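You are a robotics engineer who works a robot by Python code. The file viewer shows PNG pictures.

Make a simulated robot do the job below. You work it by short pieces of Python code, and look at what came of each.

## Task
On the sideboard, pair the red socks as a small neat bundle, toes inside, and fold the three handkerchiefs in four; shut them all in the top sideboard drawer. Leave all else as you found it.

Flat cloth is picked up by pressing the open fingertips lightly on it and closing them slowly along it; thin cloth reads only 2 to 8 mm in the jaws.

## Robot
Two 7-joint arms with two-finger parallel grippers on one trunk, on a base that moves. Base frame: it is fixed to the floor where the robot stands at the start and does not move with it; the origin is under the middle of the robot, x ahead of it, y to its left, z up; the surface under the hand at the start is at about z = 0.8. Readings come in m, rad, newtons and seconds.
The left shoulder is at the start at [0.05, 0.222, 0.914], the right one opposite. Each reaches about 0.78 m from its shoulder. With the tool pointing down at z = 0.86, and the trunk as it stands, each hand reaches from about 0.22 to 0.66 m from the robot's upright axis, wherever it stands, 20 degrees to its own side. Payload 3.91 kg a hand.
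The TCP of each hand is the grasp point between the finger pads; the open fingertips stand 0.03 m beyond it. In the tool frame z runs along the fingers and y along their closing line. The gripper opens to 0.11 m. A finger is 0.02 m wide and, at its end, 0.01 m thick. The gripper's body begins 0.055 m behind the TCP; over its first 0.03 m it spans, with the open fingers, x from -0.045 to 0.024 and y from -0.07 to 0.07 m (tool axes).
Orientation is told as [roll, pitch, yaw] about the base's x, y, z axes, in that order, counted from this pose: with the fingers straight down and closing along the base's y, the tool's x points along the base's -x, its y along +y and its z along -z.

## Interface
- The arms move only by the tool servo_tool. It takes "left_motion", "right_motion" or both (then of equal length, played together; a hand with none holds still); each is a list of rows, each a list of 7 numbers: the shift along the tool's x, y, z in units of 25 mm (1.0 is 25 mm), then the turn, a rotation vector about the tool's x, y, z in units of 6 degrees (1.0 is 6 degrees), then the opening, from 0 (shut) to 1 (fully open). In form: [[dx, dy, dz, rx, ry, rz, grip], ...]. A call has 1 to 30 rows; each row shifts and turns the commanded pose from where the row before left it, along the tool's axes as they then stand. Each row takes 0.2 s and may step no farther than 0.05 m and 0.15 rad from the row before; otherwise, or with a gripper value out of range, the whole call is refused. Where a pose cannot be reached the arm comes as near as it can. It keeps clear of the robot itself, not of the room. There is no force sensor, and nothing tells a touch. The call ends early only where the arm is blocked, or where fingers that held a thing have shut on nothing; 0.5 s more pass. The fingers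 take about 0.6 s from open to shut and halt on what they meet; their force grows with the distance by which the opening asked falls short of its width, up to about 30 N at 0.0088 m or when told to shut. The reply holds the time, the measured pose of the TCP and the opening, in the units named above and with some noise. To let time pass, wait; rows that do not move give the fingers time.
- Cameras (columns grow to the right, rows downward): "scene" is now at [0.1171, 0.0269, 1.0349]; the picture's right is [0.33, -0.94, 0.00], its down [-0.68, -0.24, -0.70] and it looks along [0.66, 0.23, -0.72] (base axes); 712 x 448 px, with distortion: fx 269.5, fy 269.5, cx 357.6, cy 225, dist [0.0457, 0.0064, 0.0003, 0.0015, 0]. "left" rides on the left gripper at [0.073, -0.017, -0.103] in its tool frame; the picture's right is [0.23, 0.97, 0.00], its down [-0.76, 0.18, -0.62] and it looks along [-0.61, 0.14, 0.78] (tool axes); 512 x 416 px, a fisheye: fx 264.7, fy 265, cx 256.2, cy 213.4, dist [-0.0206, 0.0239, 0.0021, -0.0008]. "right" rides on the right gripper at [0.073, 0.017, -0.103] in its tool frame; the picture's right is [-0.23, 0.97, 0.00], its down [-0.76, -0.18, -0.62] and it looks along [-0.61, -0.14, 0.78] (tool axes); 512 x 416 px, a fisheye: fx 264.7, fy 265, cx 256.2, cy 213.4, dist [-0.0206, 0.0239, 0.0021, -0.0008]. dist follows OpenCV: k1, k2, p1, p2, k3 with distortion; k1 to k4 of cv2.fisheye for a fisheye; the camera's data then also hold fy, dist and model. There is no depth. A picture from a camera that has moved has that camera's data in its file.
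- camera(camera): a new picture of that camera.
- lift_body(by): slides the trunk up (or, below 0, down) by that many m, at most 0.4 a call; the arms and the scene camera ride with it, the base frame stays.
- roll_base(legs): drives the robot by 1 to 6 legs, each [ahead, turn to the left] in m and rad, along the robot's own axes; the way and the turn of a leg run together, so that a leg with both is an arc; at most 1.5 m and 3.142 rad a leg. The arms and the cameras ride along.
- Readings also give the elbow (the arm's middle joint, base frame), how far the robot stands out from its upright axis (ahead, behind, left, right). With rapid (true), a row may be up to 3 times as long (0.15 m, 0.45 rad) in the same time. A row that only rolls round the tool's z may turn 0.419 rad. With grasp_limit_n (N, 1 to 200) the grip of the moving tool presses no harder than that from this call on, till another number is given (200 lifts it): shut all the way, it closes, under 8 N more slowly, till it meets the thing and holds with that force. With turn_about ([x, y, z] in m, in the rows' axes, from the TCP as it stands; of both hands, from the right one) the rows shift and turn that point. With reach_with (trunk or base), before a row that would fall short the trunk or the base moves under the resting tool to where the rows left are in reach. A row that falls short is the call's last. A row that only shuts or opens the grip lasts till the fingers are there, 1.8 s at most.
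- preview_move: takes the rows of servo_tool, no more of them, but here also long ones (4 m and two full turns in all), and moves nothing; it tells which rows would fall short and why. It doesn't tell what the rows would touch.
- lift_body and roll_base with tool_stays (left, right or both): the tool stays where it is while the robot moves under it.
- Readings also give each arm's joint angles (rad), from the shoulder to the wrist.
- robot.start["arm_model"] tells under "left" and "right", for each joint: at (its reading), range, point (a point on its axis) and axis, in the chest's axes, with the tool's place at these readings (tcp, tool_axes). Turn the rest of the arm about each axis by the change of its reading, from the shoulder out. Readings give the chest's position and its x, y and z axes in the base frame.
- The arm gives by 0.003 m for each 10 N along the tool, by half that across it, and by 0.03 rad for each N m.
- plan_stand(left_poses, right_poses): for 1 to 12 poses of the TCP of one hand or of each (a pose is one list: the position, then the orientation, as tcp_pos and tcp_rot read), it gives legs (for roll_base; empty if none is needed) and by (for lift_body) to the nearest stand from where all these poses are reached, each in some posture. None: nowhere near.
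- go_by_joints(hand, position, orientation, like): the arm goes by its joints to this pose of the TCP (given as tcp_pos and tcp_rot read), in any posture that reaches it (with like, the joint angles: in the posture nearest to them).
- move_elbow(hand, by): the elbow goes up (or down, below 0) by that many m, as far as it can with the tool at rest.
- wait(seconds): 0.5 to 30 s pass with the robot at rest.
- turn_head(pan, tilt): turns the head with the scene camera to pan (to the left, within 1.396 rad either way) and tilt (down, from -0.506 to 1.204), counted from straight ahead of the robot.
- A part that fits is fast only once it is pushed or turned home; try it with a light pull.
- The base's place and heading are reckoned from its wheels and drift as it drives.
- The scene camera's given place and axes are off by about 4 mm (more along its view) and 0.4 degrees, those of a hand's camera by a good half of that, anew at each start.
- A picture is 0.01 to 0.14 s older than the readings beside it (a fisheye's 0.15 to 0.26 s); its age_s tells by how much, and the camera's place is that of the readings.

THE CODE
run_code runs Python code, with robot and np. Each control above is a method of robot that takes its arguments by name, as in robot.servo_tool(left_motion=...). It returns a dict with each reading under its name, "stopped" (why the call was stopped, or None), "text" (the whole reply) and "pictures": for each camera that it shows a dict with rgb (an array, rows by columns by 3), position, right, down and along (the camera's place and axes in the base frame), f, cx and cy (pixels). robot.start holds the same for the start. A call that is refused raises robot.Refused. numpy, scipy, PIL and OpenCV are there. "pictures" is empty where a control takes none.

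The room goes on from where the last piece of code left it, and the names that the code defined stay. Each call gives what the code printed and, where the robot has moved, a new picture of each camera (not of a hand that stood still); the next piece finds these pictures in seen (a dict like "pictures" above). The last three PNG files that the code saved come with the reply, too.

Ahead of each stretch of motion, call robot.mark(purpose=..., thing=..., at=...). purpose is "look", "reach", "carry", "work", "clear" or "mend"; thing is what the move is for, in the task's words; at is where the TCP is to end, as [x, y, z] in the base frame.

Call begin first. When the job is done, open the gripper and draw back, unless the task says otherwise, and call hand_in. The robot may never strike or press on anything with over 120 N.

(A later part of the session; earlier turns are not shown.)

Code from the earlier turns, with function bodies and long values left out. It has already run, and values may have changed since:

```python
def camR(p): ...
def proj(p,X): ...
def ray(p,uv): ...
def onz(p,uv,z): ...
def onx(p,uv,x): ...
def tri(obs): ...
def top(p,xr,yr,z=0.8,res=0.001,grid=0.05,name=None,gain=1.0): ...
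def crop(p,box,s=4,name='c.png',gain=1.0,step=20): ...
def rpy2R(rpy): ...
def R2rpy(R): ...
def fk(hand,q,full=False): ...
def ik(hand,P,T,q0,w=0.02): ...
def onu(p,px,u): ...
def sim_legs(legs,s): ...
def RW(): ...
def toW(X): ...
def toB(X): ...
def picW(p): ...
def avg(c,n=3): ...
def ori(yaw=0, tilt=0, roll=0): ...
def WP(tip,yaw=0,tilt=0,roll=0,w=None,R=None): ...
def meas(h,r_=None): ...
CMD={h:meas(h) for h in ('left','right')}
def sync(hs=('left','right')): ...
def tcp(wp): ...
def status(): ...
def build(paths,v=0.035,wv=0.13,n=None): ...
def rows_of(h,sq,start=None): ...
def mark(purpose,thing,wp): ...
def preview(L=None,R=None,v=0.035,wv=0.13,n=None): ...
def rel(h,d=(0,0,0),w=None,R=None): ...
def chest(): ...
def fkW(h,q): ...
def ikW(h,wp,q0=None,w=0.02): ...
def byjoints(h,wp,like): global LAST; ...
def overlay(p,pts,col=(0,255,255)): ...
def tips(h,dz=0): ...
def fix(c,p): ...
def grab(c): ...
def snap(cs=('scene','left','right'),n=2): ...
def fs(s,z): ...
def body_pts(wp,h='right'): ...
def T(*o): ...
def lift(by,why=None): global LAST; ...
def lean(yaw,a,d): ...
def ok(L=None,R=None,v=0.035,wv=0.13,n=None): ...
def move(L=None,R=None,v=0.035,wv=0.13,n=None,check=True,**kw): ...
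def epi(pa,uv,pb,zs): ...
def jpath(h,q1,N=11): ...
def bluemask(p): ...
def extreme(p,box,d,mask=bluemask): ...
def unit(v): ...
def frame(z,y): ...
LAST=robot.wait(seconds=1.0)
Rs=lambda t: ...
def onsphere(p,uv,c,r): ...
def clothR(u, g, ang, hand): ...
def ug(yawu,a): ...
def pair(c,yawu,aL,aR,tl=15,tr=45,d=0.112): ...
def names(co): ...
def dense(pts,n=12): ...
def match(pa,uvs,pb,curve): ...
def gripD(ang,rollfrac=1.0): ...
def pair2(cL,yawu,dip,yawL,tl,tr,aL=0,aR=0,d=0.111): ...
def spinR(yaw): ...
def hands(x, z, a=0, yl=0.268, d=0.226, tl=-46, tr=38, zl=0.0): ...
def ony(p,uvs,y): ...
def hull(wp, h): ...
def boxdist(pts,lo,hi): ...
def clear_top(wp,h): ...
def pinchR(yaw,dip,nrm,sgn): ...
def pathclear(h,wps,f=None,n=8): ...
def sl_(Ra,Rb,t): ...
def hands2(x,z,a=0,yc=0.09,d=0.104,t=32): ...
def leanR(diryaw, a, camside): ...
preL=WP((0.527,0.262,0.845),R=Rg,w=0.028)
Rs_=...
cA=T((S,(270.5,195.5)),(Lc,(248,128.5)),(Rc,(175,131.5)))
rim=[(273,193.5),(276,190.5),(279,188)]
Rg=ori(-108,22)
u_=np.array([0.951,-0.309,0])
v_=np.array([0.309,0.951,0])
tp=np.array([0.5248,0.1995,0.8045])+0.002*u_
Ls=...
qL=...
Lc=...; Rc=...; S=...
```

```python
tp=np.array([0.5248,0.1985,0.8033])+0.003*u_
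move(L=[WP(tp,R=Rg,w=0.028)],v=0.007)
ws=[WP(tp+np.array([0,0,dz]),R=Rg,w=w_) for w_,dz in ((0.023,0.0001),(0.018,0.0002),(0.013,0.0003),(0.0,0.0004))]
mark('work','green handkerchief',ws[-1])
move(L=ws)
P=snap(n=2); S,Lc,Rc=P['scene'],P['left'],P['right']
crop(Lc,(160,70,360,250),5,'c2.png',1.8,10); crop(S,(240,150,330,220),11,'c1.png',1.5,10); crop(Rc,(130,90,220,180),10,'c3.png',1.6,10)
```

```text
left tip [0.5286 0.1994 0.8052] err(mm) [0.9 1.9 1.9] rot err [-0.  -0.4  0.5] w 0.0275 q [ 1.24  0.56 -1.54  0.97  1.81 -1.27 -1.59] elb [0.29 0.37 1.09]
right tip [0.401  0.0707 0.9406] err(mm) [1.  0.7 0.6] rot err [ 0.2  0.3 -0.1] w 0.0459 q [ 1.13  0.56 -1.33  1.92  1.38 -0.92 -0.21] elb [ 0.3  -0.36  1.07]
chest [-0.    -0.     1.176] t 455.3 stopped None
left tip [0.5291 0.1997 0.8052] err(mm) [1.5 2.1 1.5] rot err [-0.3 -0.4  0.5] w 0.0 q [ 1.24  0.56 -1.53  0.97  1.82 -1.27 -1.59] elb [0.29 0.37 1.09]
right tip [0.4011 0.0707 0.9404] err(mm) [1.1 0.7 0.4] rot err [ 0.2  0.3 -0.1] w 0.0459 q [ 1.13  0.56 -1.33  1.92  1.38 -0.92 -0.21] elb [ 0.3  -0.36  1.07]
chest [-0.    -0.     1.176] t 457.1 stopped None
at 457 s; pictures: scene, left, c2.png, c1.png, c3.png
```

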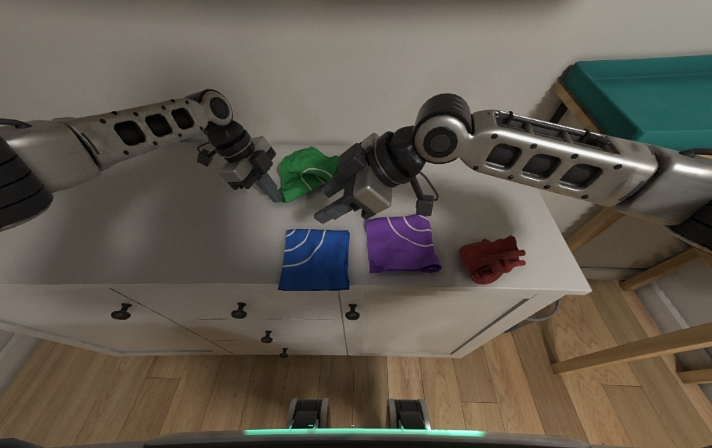

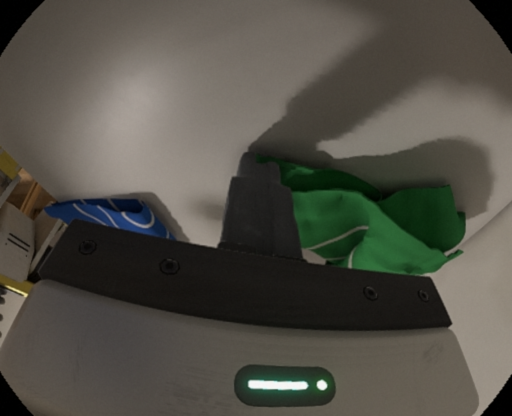

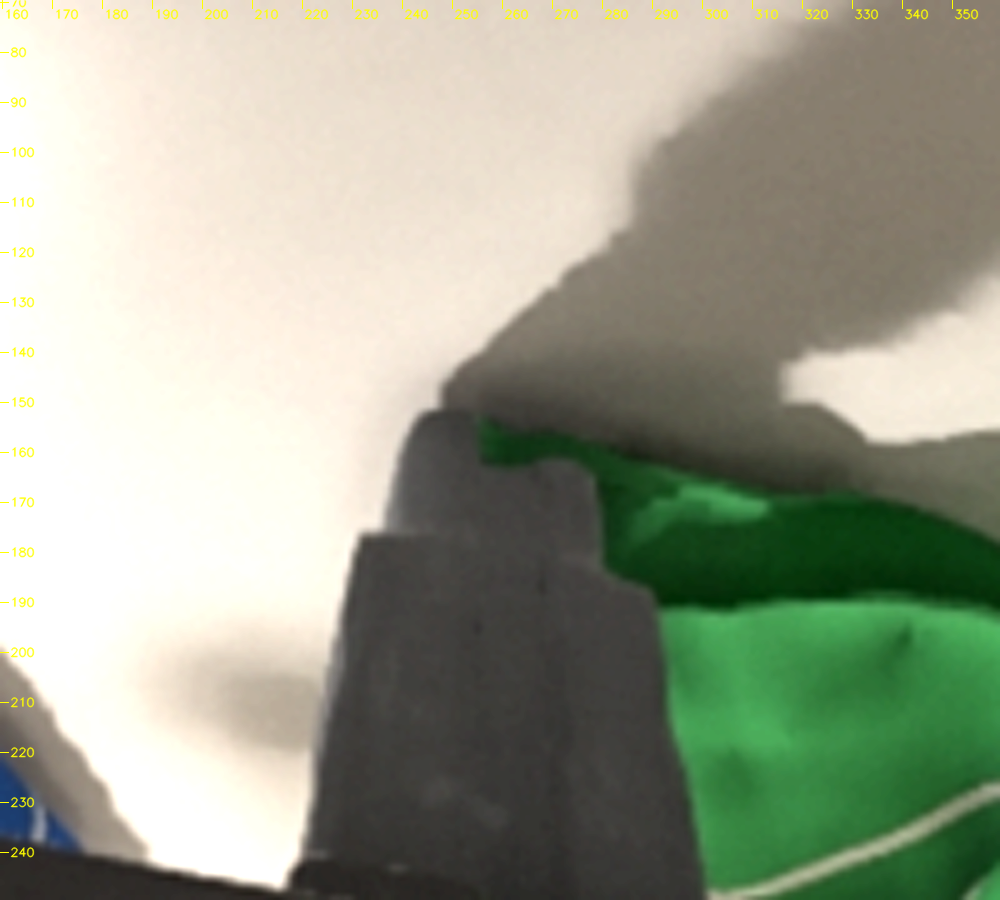

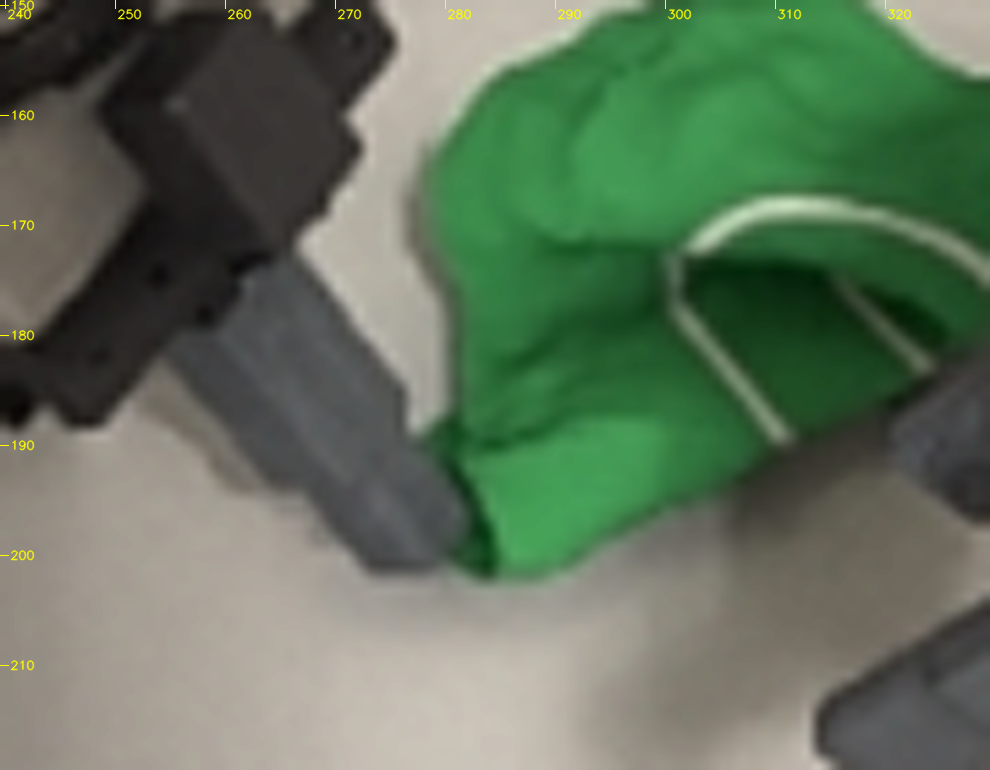

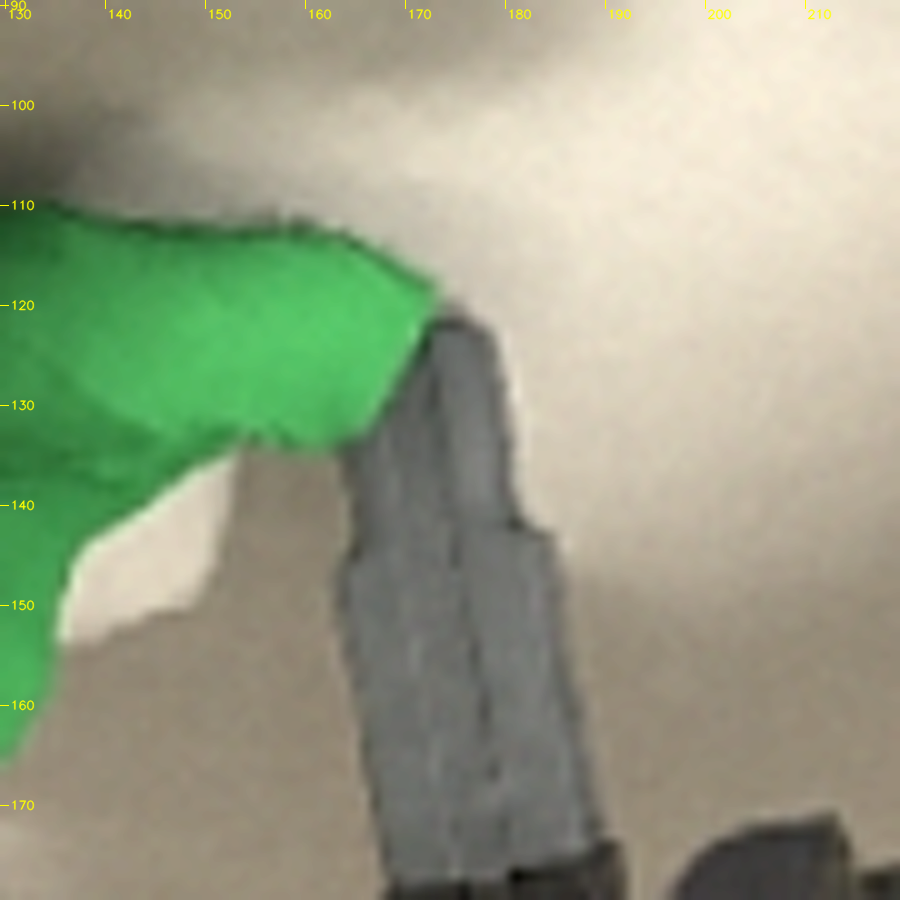

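```python
Rg2=ori(-112,40)
w_=WP(tp+0.028*v_+np.array([0,0,0.022]),R=Rg2,w=0.028)
mark('mend','green handkerchief',w_)
move(L=[WP(tp+0.004*v_+np.array([0,0,0.008]),R=Rg,w=0.0),w_],v=0.015,wv=0.12)
P=snap(n=2); S,Lc,Rc=P['scene'],P['left'],P['right']
crop(Lc,(160,70,360,250),5,'c2.png',1.8,10); crop(S,(240,150,330,220),11,'c1.png',1.5,10); crop(Rc,(130,90,220,180),10,'c3.png',1.6,10)
```

```text
left tip [0.536  0.226  0.8268] err(mm) [-0.3  1.8  1.5] rot err [-0.4 -0.3  0.7] w 0.0281 q [ 1.23  0.3  -1.38  0.19  2.02 -1.65 -2.16] elb [0.32 0.3  1.08]
right tip [0.4012 0.0708 0.9404] err(mm) [1.2 0.8 0.4] rot err [ 0.2  0.3 -0.1] w 0.0459 q [ 1.13  0.56 -1.33  1.92  1.38 -0.92 -0.21] elb [ 0.3  -0.36  1.07]
chest [ 0.    -0.     1.176] t 458.6 stopped None
at 459 s; pictures: scene, left, c2.png, c1.png, c3.png
```

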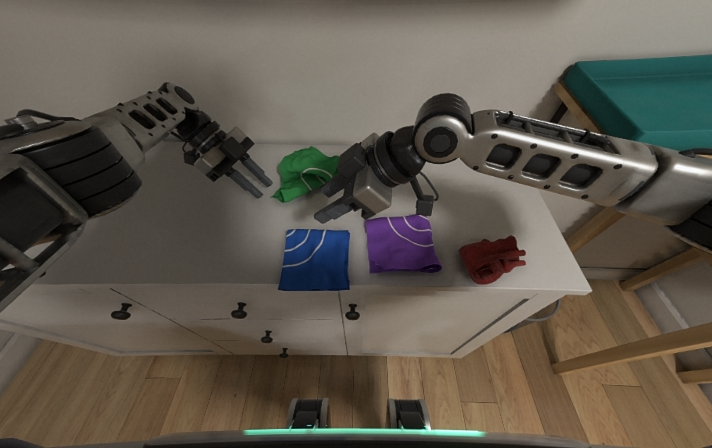

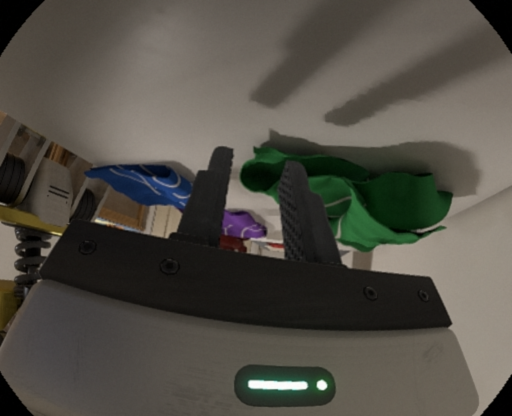

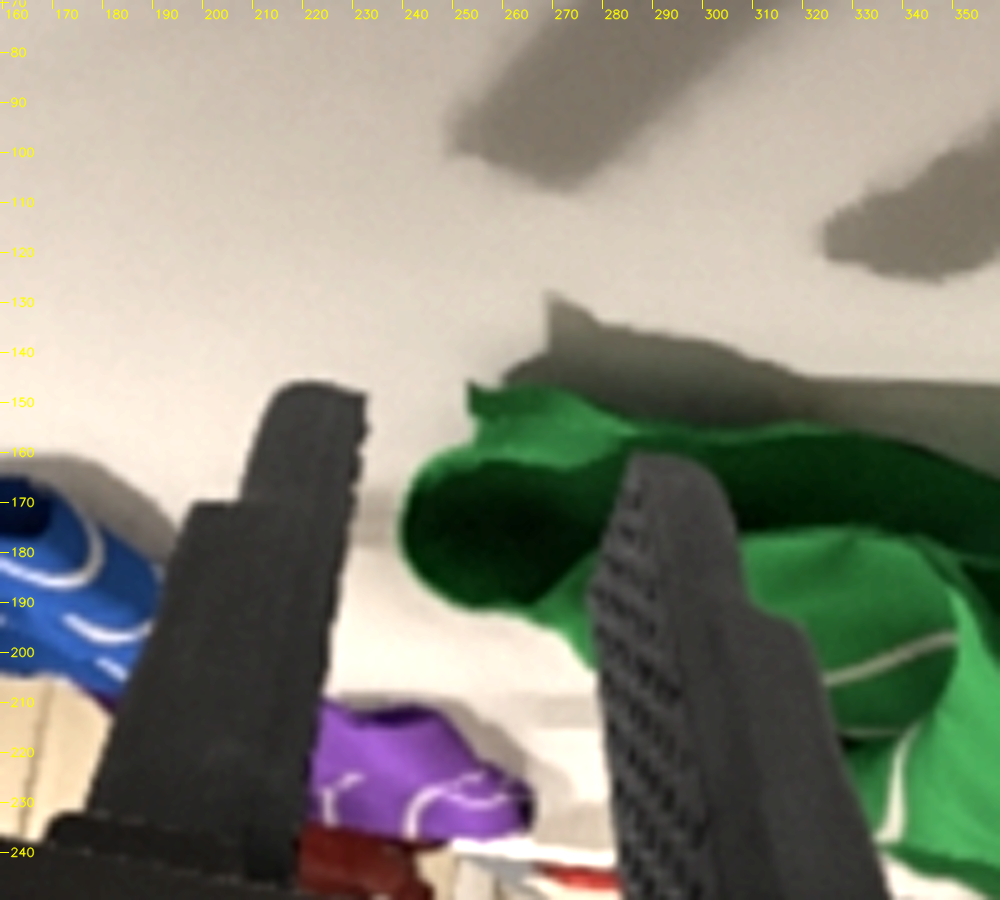

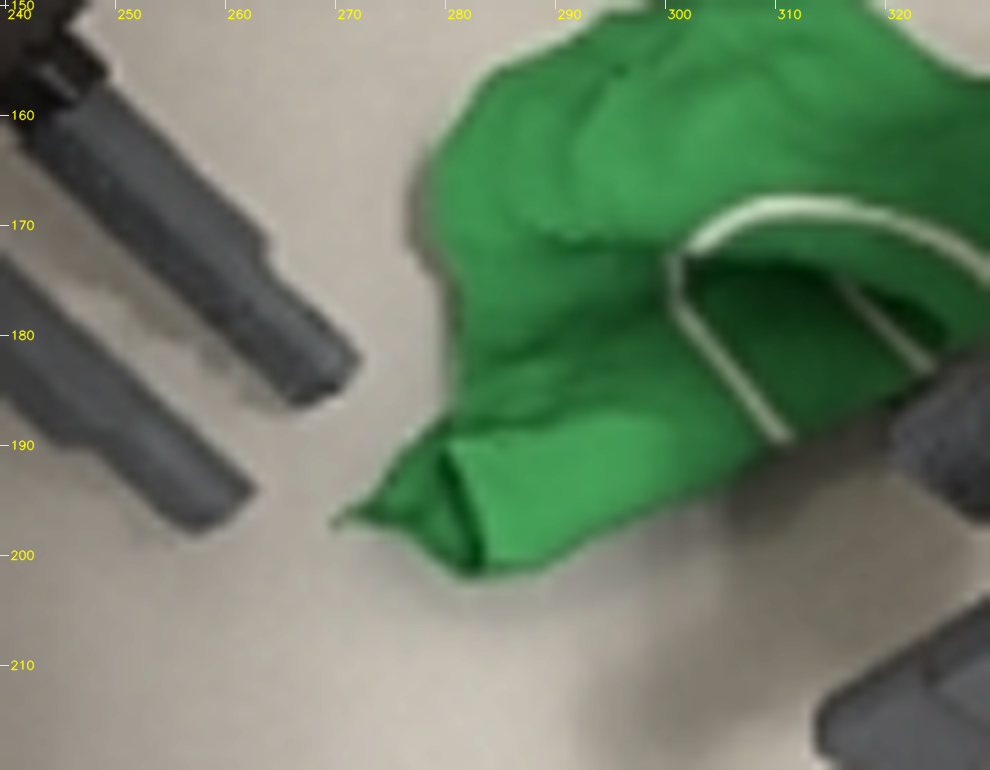

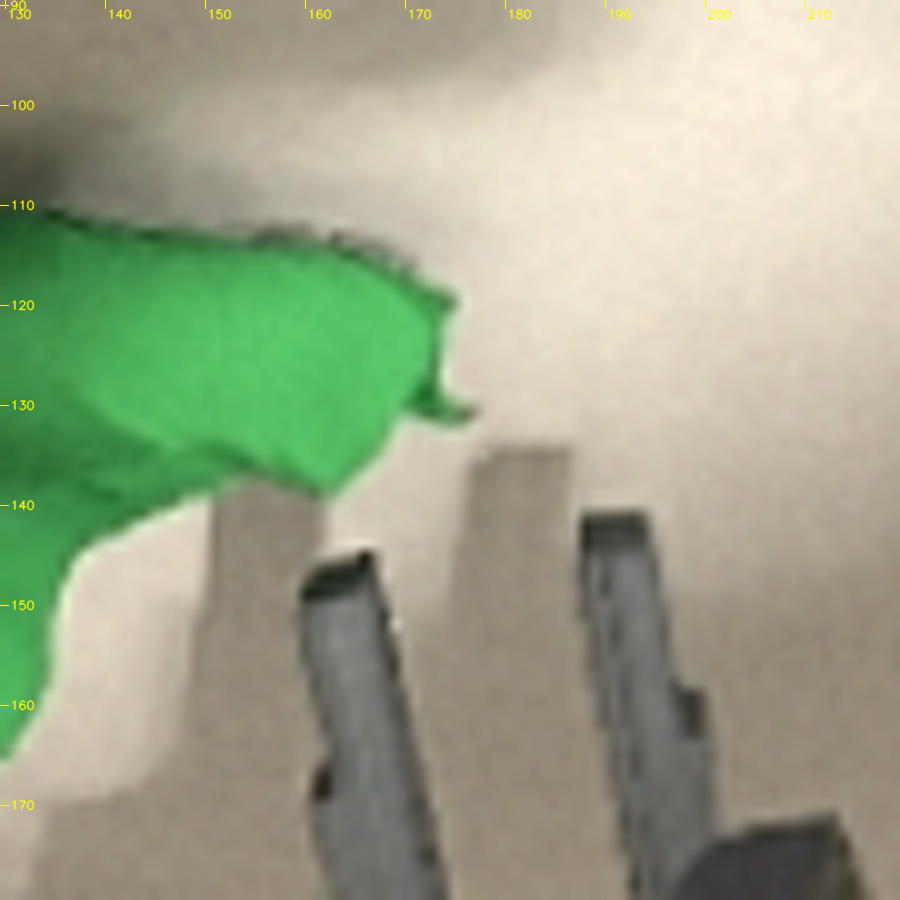

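```python
rim=[(277,198.5),(280,201),(283,202),(283.3,199),(282,194),(280,189.5)]
for u_,row in zip(rim,match(S,rim,Lc,[(253,146),(255,157),(247,161),(241,168),(239.5,177),(243,186),(252,191),(266,191),(276,183)])): print('rim',u_,[(x.round(4).tolist(),c_.round(0).tolist()) for x,c_,_ in row])
for u_,row in zip(rim,match(S,rim,Rc,[(173,128),(175,119.5),(172,126),(169,132),(162,139)])): print('rimR',u_,[(x.round(4).tolist(),c_.round(0).tolist()) for x,c_,_ in row])
print(onz(S,[(283,202),(289,201),(296,197),(311,189.5)],0.813).round(4))
print(T((S,(269.5,197)),(Lc,(253,146))))
```

```text
rim (277, 198.5) [([0.528, 0.2004, 0.8071], [255.0, 155.0]), ([0.5266, 0.1998, 0.8088], [253.0, 158.0]), ([0.5179, 0.1956, 0.8187], [240.0, 172.0])]
rim (280, 201) [([0.5254, 0.1943, 0.8014], [254.0, 152.0])]
rim (283, 202) [([0.524, 0.1874, 0.7996], [254.0, 153.0]), ([0.5203, 0.1857, 0.804], [250.0, 160.0]), ([0.514, 0.1829, 0.8115], [241.0, 170.0])]
rim (283.3, 199) [([0.5153, 0.1804, 0.8204], [241.0, 182.0])]
rim (282, 194) [([0.524, 0.1833, 0.8276], [250.0, 190.0])]
rim (280, 189.5) [([0.5358, 0.1896, 0.8296], [264.0, 191.0])]
rimR (277, 198.5) [([0.5225, 0.1978, 0.8135], [174.0, 126.0]), ([0.5248, 0.1989, 0.8108], [173.0, 124.0])]
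rimR (280, 201) [([0.5159, 0.1899, 0.8126], [174.0, 122.0]), ([0.5169, 0.1903, 0.8115], [174.0, 121.0])]
rimR (283, 202) [([0.5106, 0.1814, 0.8155], [175.0, 120.0])]
rimR (283.3, 199) [([0.5118, 0.1789, 0.8245], [174.0, 125.0]), ([0.5135, 0.1796, 0.8225], [173.0, 124.0])]
rimR (282, 194) [([0.5219, 0.1824, 0.8299], [169.0, 132.0])]
rimR (280, 189.5) [([0.5347, 0.1891, 0.8308], [163.0, 138.0])]
[[0.5127 0.1823 0.813 ]
 [0.5161 0.1692 0.813 ]
 [0.5286 0.1551 0.813 ]
 [0.5531 0.1232 0.813 ]]
[0.5306 0.2181 0.8088] [0.0001 0.0001]
[0.53059438 0.21808315 0.80878391]
at 459 s; pictures: none, as the robot has not moved
```

```python
az=-66; Rg=ori(az,50); h_=np.array([np.cos(np.radians(az)),np.sin(np.radians(az)),0]); u2=np.array([-h_[1],h_[0],0])
W0_=np.array([0.5115,0.181,0.0]); tp=W0_+0.013*h_+0.003*u2+np.array([-0.001,-0.002,0.8105])
Ls=[WP(tp-0.05*h_+np.array([0,0,0.016]),R=Rg,w=0.02),WP(tp-0.024*h_+np.array([0,0,0.004]),R=Rg,w=0.02),WP(tp,R=Rg,w=0.02)]
print(tp,pathclear('left',Ls))
if min(pathclear('left',Ls))>0 and ok(L=Ls):
    mark('reach','green handkerchief',Ls[-1])
    move(L=Ls,v=0.014,wv=0.13)
    P=snap(n=2); S,Lc,Rc=P['scene'],P['left'],P['right']
    crop(Lc,(180,90,360,250),5,'c2.png',1.8,10); crop(S,(240,150,330,220),11,'c1.png',1.5,10); crop(Rc,(130,90,220,180),10,'c3.png',1.6,10)
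```

```text
[0.51852821 0.16834412 0.8105    ] [0.0184, 0.0068, 0.0028]
left tip [0.5193 0.1702 0.8113] err(mm) [0.7 1.9 0.8] rot err [-0.3 -0.3  0.2] w 0.0191 q [ 0.94  0.88 -1.36  1.4   2.07 -0.63 -1.18] elb [0.21 0.44 1.06]
right tip [0.4012 0.0708 0.9404] err(mm) [1.2 0.8 0.4] rot err [ 0.2  0.3 -0.1] w 0.0459 q [ 1.13  0.56 -1.33  1.92  1.38 -0.92 -0.21] elb [ 0.3  -0.36  1.07]
chest [0.    0.    1.175] t 461.6 stopped None
at 462 s; pictures: scene, left, c2.png, c1.png, c3.png
```

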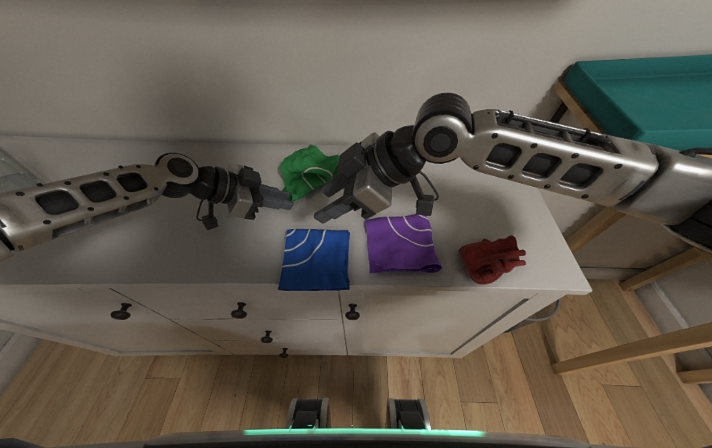

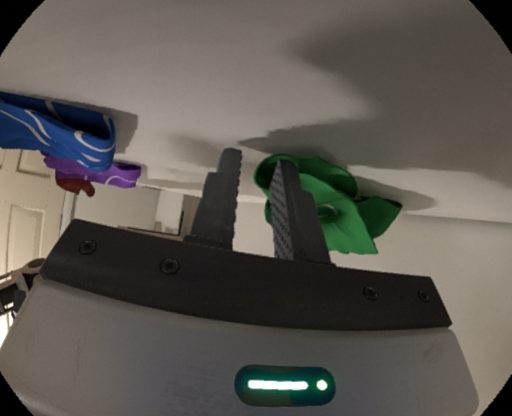

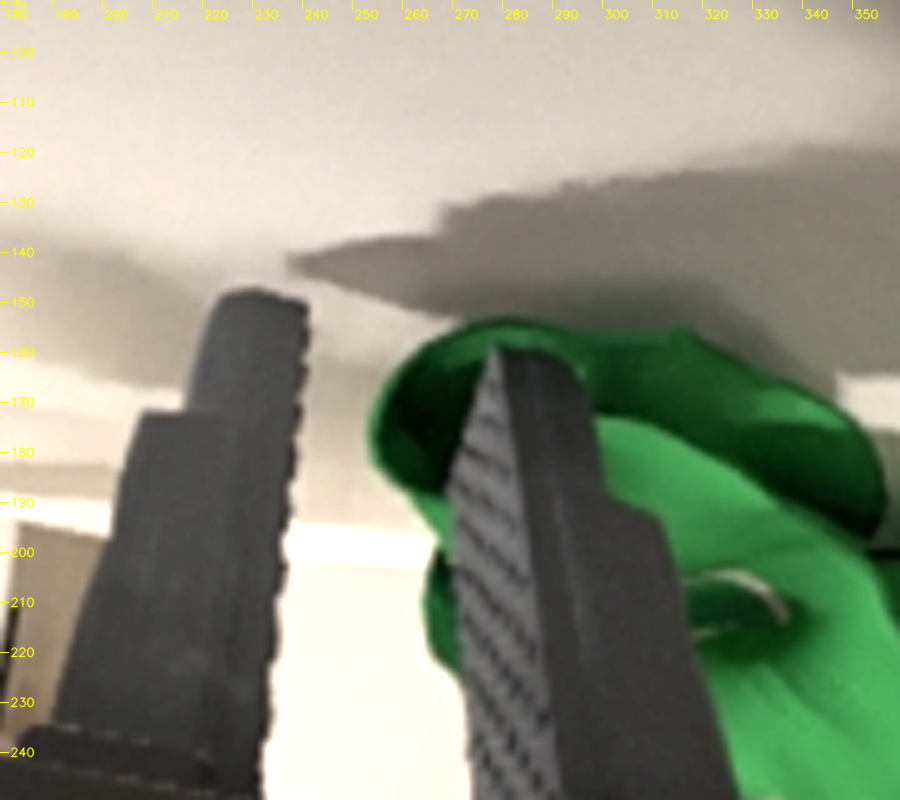

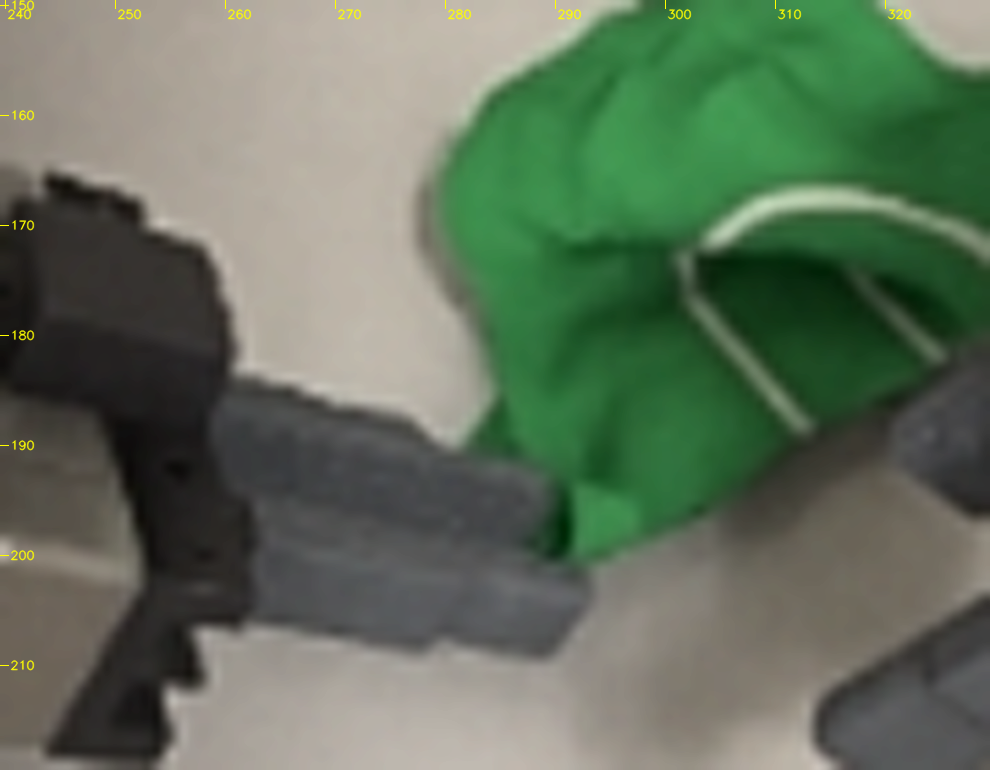

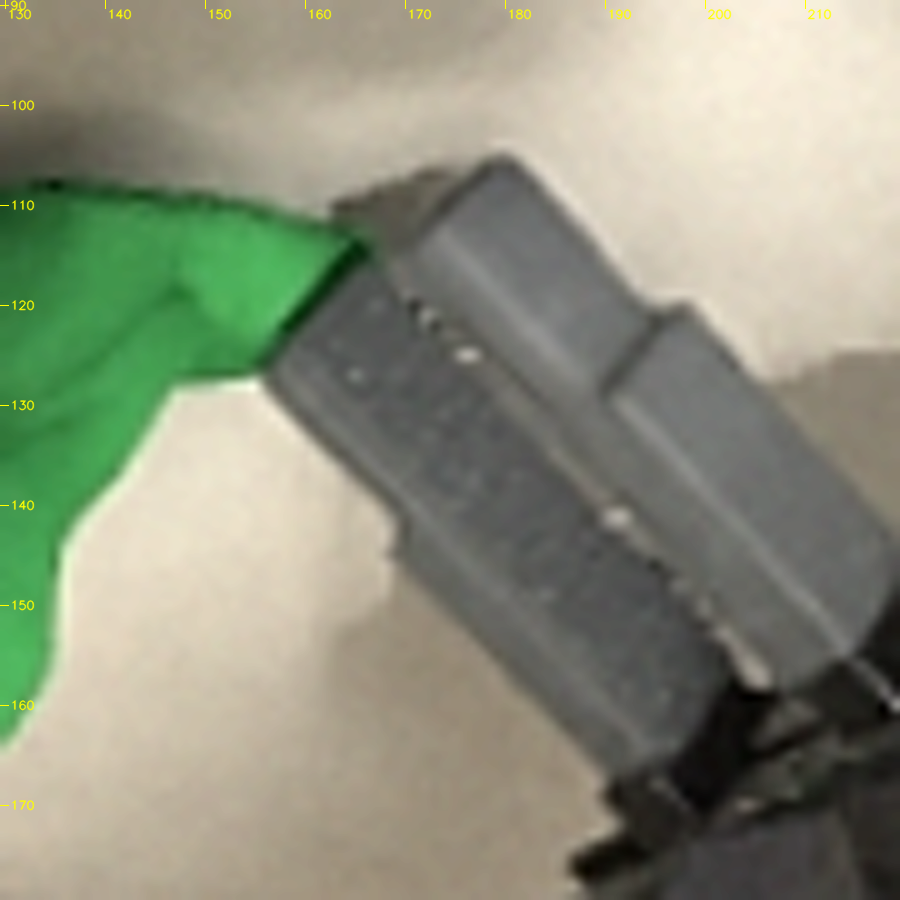

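```python
status()
import inspect
P=snap(['scene','left','right'],2)
print(P.keys())
from PIL import Image
for k in P: Image.fromarray(P[k]['rgb']).resize((P[k]['rgb'].shape[1]*2,P[k]['rgb'].shape[0]*2),Image.LANCZOS).save(k+'_now.png')
```

```text
left tip [0.5193 0.1702 0.8113] err(mm) [0.7 1.9 0.8] rot err [-0.3 -0.3  0.2] w 0.0191 q [ 0.94  0.88 -1.36  1.4   2.07 -0.63 -1.18] elb [0.21 0.44 1.06]
right tip [0.4012 0.0708 0.9404] err(mm) [1.2 0.8 0.4] rot err [ 0.2  0.3 -0.1] w 0.0459 q [ 1.13  0.56 -1.33  1.92  1.38 -0.92 -0.21] elb [ 0.3  -0.36  1.07]
chest [0.    0.    1.175] t 461.6 stopped None
dict_keys(['scene', 'left', 'right'])
at 462 s; pictures: scene_now.png, left_now.png, right_now.png
```

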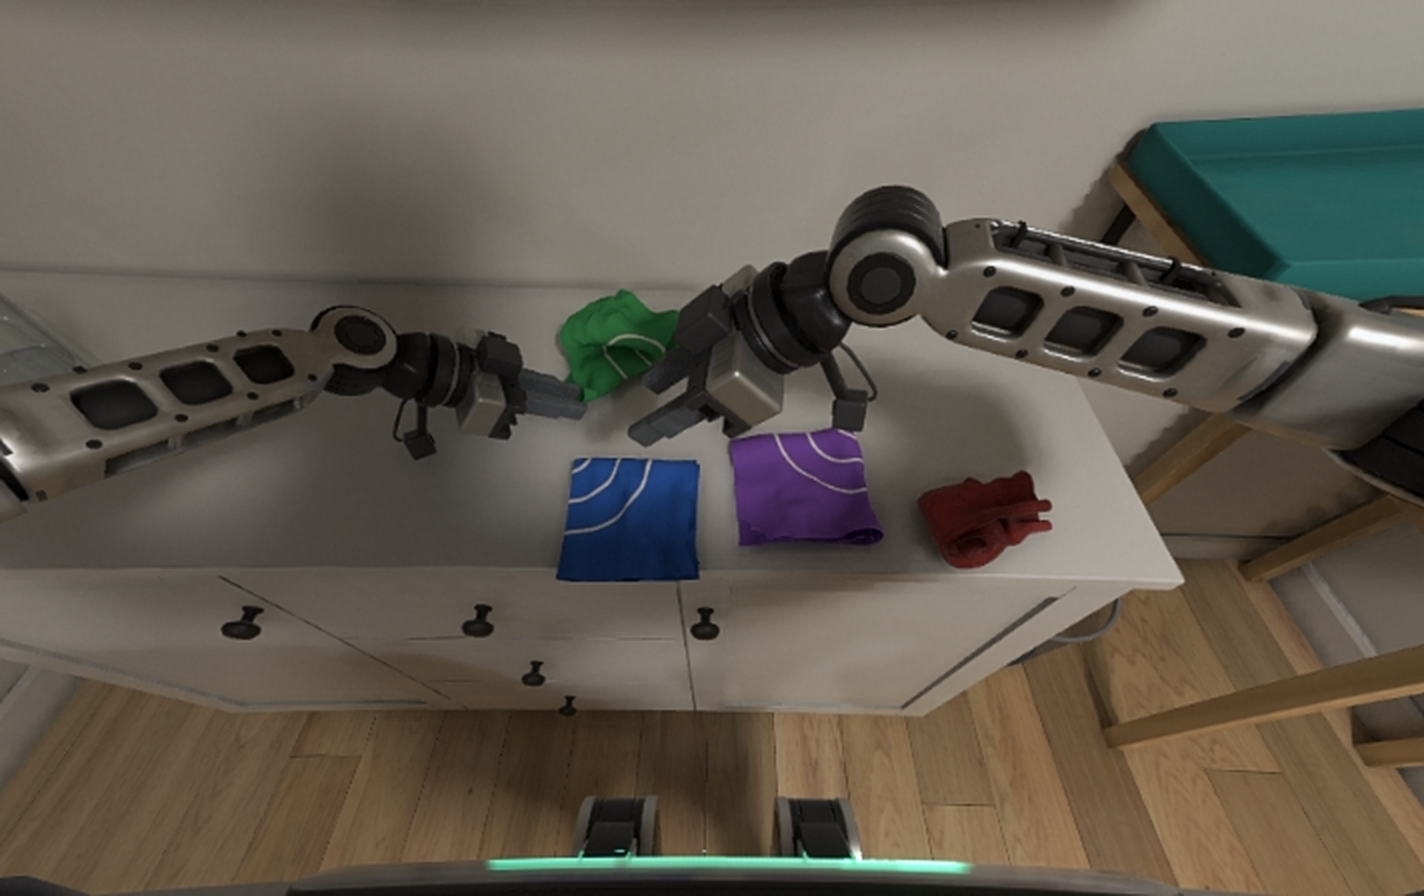

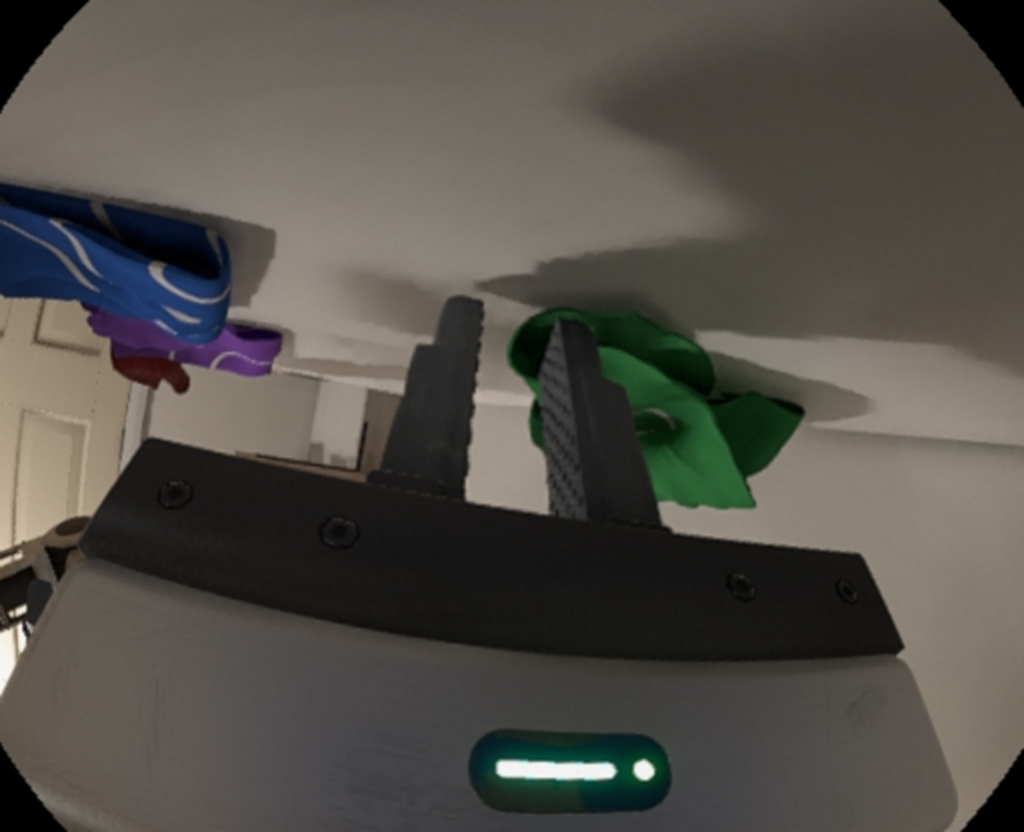

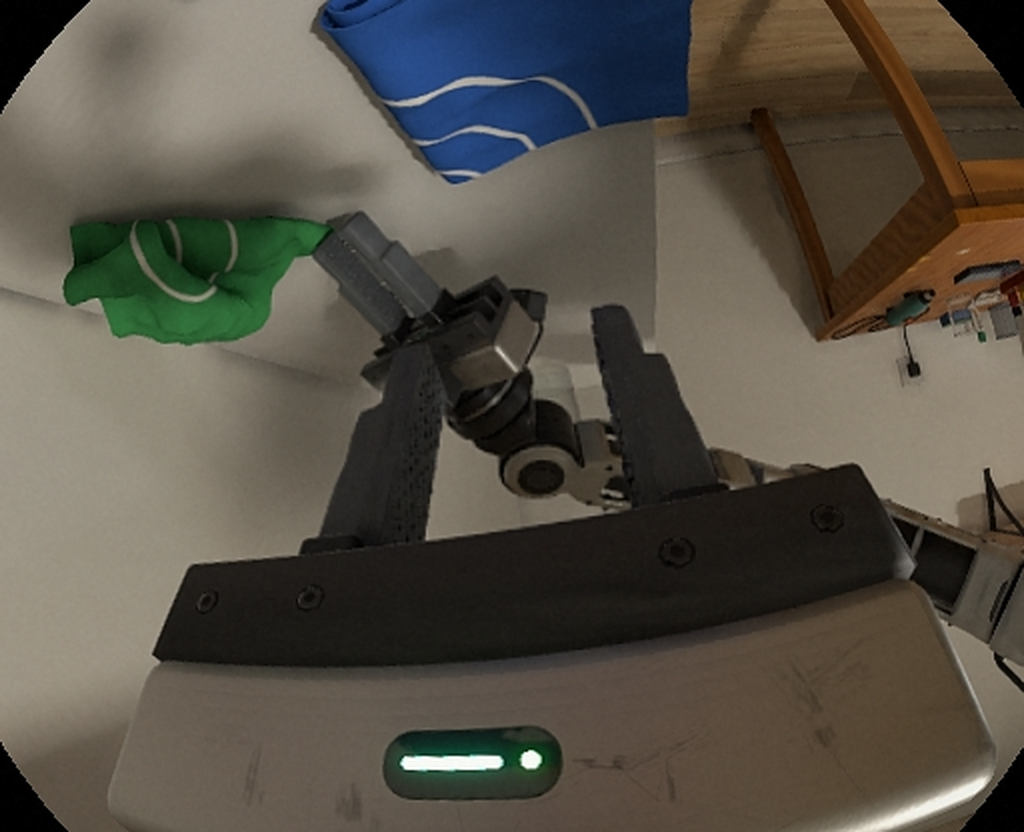

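```python
P=snap(['scene','left','right'],6)
crop(P['left'],(220,130,420,270),6,'a.png',1.8,10)
crop(P['right'],(20,85,200,185),7,'b.png',1.8,10)
crop(P['scene'],(265,135,355,215),12,'c.png',1.7,10)
print(LAST['text'][:900] if 'text' in LAST else LAST.keys())
```

```text
time_s: 461.6
left_tcp_pos: [0.66, 0.1238, 0.8304]
left_tcp_rot: [0.005, -0.88, -0.927]
left_width: 0.0191
left_joint angles: [0.935, 0.876, -1.365, 1.405, 2.073, -0.632, -1.183]
left_elbow: [0.31, 0.302, 1.056]
right_tcp_pos: [0.5841, -0.039, 0.9615]
right_tcp_rot: [0.007, -0.789, 1.702]
right_width: 0.0459
right_joint angles: [1.133, 0.56, -1.33, 1.92, 1.375, -0.916, -0.208]
right_elbow: [0.576, -0.458, 1.068]
left joints allow a turn about the tool's z of: [1.92, -4.538]
trunk travel left (down, up): [-0.418, 0.065]
robot x, y, heading: [0.2043, -0.1763, 0.247]
stands out: [0.56, 0.29, 0.5, 0.43]
chest position: [0.2058, -0.1764, 1.175]
chest axes: [[0.9695, 0.2451, 0.0], [-0.2451, 0.9695, 0.0], [0.0, 0.0, 1.0]]
head pan, tilt: [0.0, 0.948]
at 462 s; pictures: a.png, b.png, c.png
```

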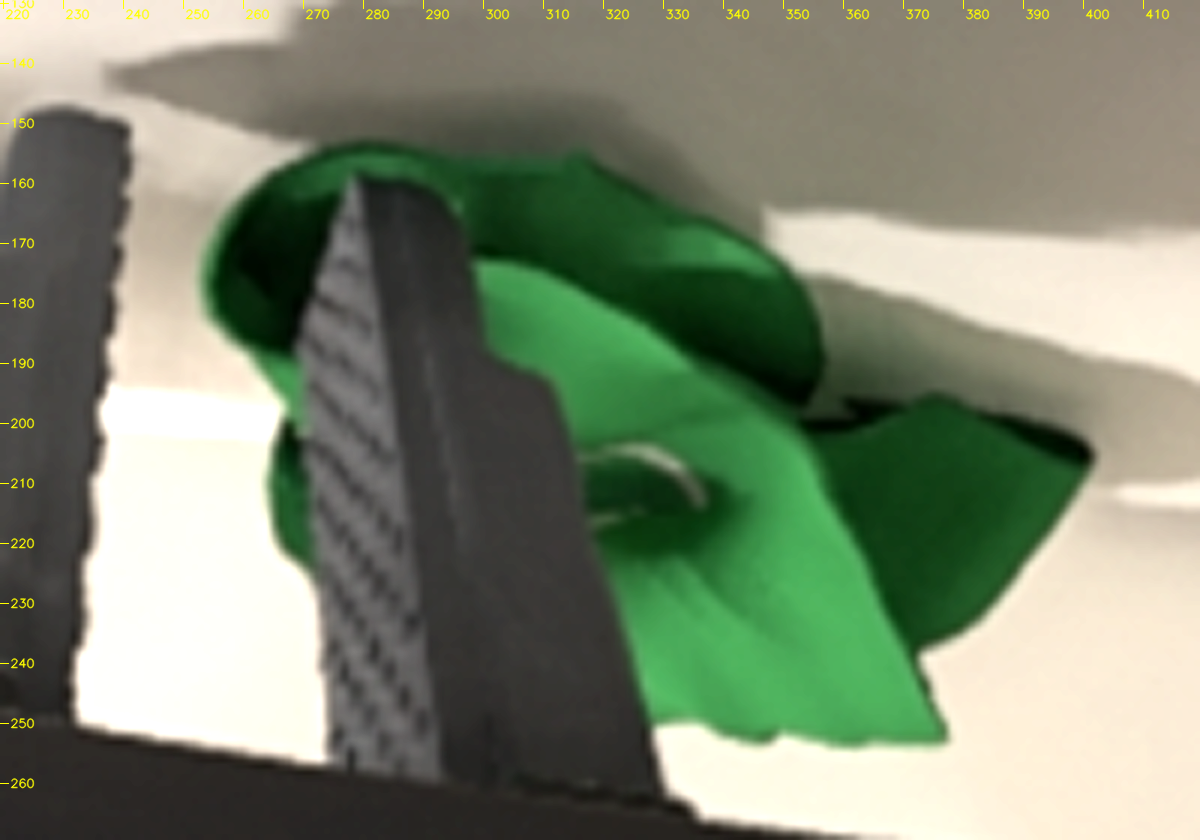

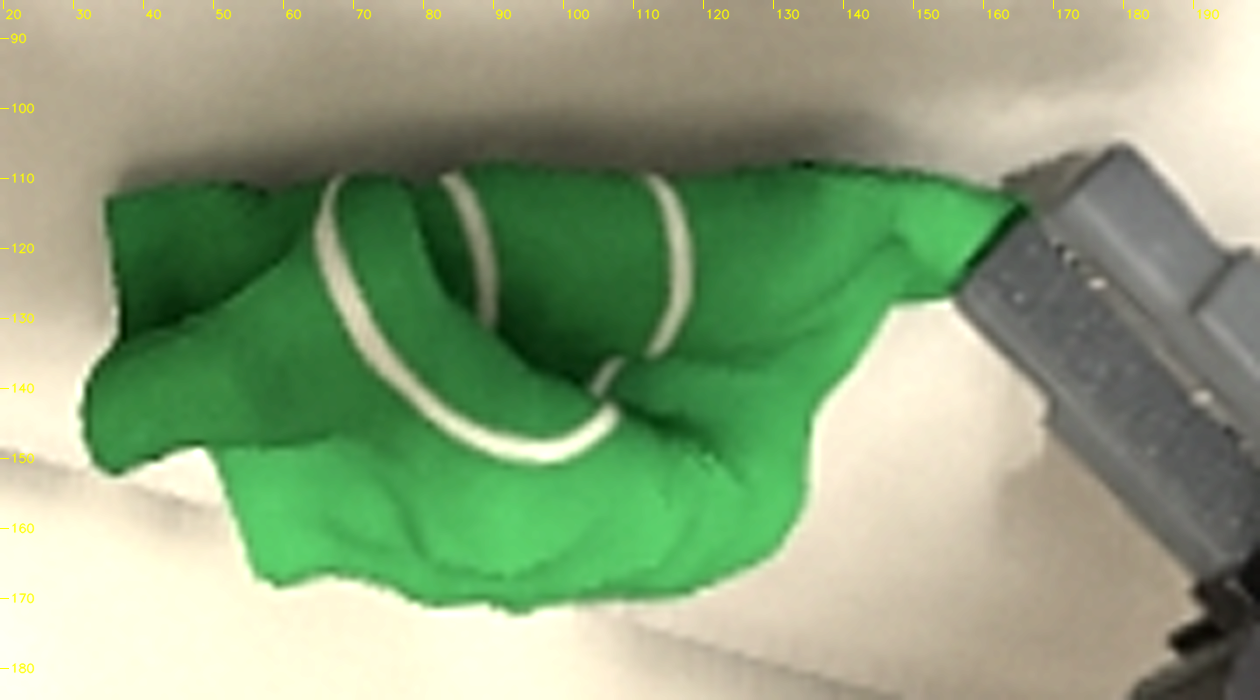

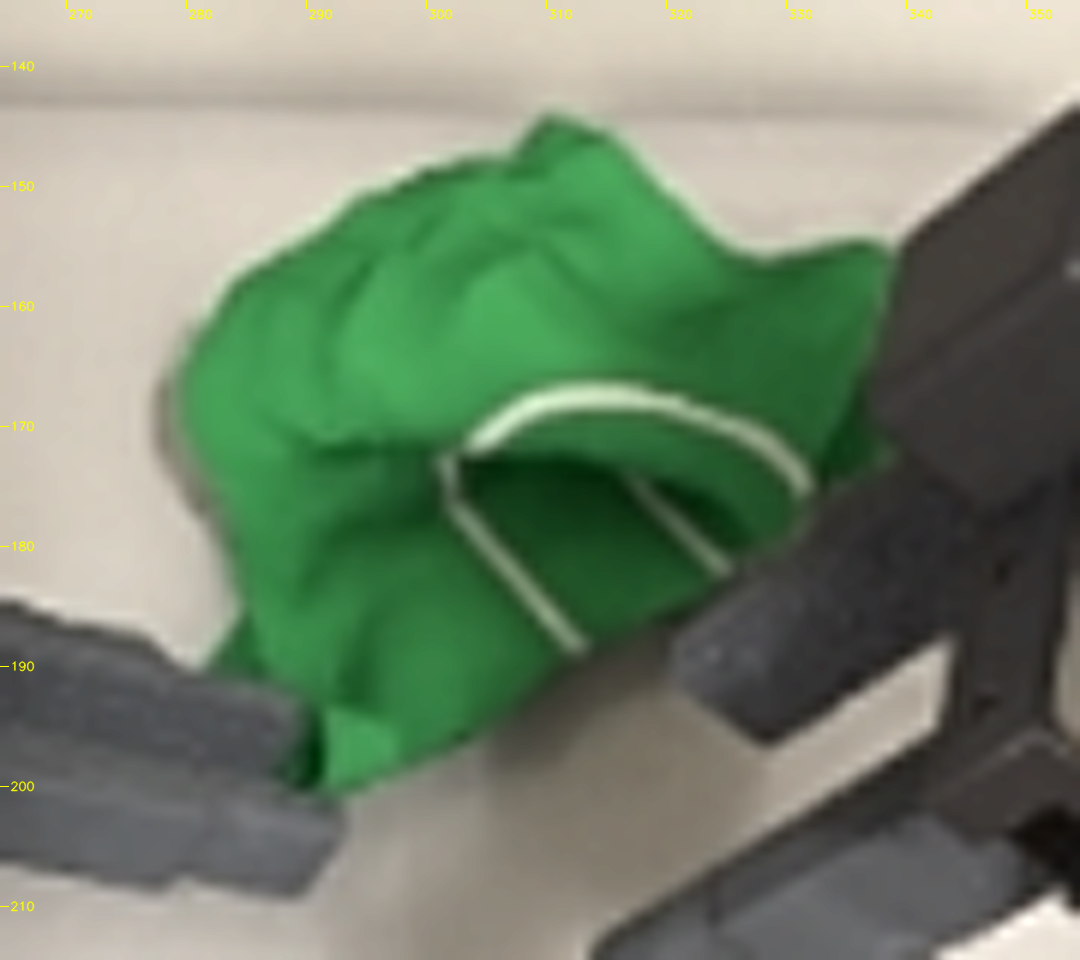

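```python
L_,R_,S_=P['left'],P['right'],P['scene']
print('floor corner'); T((L_,(316,155)),(S_,(281.5,190.3)))
print('raised corner?');T((L_,(377,253)),(S_,(310.5,144))); T((L_,(377,253)),(R_,(58,168))); T((S_,(310.5,144)),(R_,(58,168)))
print('rim'); T((R_,(166,114)),(S_,(291,201))); T((R_,(157,127)),(S_,(291,193)));T((R_,(166,114)),(L_,(254,172)))
print('back-left'); print(onz(L_,(401,206),0.802))
print('right corner',onz(R_,(34.5,113),0.803))
def epi(pa,uv,pb,ds=np.linspace(0.1,0.45,36)):
    d=ray(pa,uv); pts=np.array([pa['position']+d*s for s in ds]); return pts,proj(pb,pts)
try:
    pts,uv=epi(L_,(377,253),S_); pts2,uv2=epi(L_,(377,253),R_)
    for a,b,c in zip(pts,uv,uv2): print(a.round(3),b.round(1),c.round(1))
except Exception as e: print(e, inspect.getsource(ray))
```

```text
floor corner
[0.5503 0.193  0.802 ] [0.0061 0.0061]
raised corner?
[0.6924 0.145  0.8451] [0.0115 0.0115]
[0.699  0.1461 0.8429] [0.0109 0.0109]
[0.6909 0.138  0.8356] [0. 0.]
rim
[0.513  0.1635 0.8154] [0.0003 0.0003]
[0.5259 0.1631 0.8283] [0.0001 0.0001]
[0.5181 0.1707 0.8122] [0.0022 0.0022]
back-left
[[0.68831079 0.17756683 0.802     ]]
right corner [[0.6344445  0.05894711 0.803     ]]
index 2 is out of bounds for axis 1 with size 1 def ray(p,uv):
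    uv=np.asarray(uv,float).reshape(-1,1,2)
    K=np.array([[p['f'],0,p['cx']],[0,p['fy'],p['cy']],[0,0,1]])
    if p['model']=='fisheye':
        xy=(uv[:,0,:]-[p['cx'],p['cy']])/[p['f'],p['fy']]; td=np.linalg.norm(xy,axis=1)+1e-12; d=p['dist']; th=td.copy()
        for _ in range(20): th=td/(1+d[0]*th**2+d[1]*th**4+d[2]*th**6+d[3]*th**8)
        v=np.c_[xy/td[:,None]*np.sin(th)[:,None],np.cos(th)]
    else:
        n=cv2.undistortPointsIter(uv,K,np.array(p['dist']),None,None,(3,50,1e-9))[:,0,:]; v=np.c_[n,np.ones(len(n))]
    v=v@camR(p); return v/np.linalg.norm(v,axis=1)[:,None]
at 462 s; pictures: none, as the robot has not moved
```

```python
def epi(pa,uv,pb,ds):
    d=ray(pa,uv)[0]; pts=np.array([pa['position']+d*s for s in ds]); return pts,proj(pb,pts)
for uv0 in [(377,253),(316,155),(401,206),(350,200)]:
    print('from left',uv0)
    ds=np.arange(0.12,0.36,0.02)
    pts,uv=epi(L_,uv0,S_,ds); _,uv2=epi(L_,uv0,R_,ds)
    for a,b,c in zip(pts,uv,uv2): 
        if a[2]>0.79: print('  ',a.round(3),b.round(1),c.round(1))
print(L_['position'],R_['position'],S_['position'])
```

```text
from left (377, 253)
   [0.547 0.239 0.846] [257.1 179.9] [175.4 161.9]
   [0.565 0.229 0.847] [263.2 174.4] [161.7 164. ]
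   [0.582 0.219 0.848] [269.1 169. ] [148.  166.2]
   [0.599 0.209 0.848] [274.8 163.8] [134.5 168.4]
   [0.617 0.199 0.849] [280.4 158.7] [121.2 170.8]
   [0.634 0.189 0.85 ] [285.8 153.8] [108.1 173.2]
   [0.651 0.179 0.851] [291.  148.9] [ 95.3 175.6]
   [0.668 0.169 0.851] [296.1 144.3] [ 82.9 178.1]
   [0.686 0.159 0.852] [301.  139.7] [ 70.9 180.6]
   [0.703 0.149 0.853] [305.9 135.3] [ 59.2 183.1]
   [0.72  0.139 0.854] [310.5 130.9] [ 47.9 185.6]
   [0.737 0.129 0.854] [315.1 126.7] [ 37.1 188.1]
from left (316, 155)
   [0.523 0.216 0.808] [269.7 199.6] [180.  126.9]
   [0.536 0.202 0.802] [277.4 197.1] [166.3 122.7]
   [0.549 0.188 0.796] [284.9 194.7] [152.4 118.6]
   [0.562 0.174 0.791] [292.  192.3] [138.5 114.6]
from left (401, 206)
   [0.55  0.247 0.824] [257.1 185.8] [175.2 150. ]
   [0.568 0.238 0.822] [263.  181.3] [162. 150.]
   [0.585 0.229 0.819] [268.6 177. ] [149.  150.1]
   [0.603 0.22  0.816] [274.1 172.8] [136.3 150.3]
   [0.621 0.211 0.813] [279.3 168.8] [123.9 150.5]
   [0.639 0.202 0.81 ] [284.3 164.9] [111.7 150.9]
   [0.656 0.194 0.807] [289.2 161.2] [100.  151.4]
   [0.674 0.185 0.804] [293.8 157.6] [ 88.6 151.9]
   [0.692 0.176 0.801] [298.4 154.1] [ 77.7 152.4]
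   [0.709 0.167 0.799] [302.7 150.7] [ 67.1 153. ]
   [0.727 0.158 0.796] [306.9 147.4] [ 56.9 153.7]
   [0.745 0.149 0.793] [311.  144.3] [ 47.2 154.3]
from left (350, 200)
   [0.538 0.227 0.825] [264.4 189.7] [175.6 143.8]
   [0.553 0.215 0.822] [271.4 185.7] [161.5 142.7]
   [0.569 0.203 0.819] [278.2 181.9] [147.4 141.7]
   [0.585 0.19  0.817] [284.7 178.1] [133.3 140.9]
   [0.6   0.178 0.814] [291.  174.5] [119.3 140.1]
   [0.616 0.166 0.811] [297.1 171.1] [105.5 139.5]
   [0.632 0.154 0.808] [303.  167.7] [ 92. 139.]
   [0.647 0.142 0.806] [308.7 164.4] [ 78.7 138.7]
   [0.663 0.13  0.803] [314.2 161.2] [ 65.7 138.4]
   [0.678 0.117 0.8  ] [319.5 158.2] [ 53.  138.2]
   [0.694 0.105 0.797] [324.7 155.2] [ 40.7 138.1]
   [0.71  0.093 0.795] [329.7 152.3] [ 28.8 138.1]
[0.44378243 0.29970575 0.84167504] [ 0.37103985 -0.07302948  0.98061792] [0.11342971 0.00255758 1.2839    ]
at 462 s; pictures: none, as the robot has not moved
```

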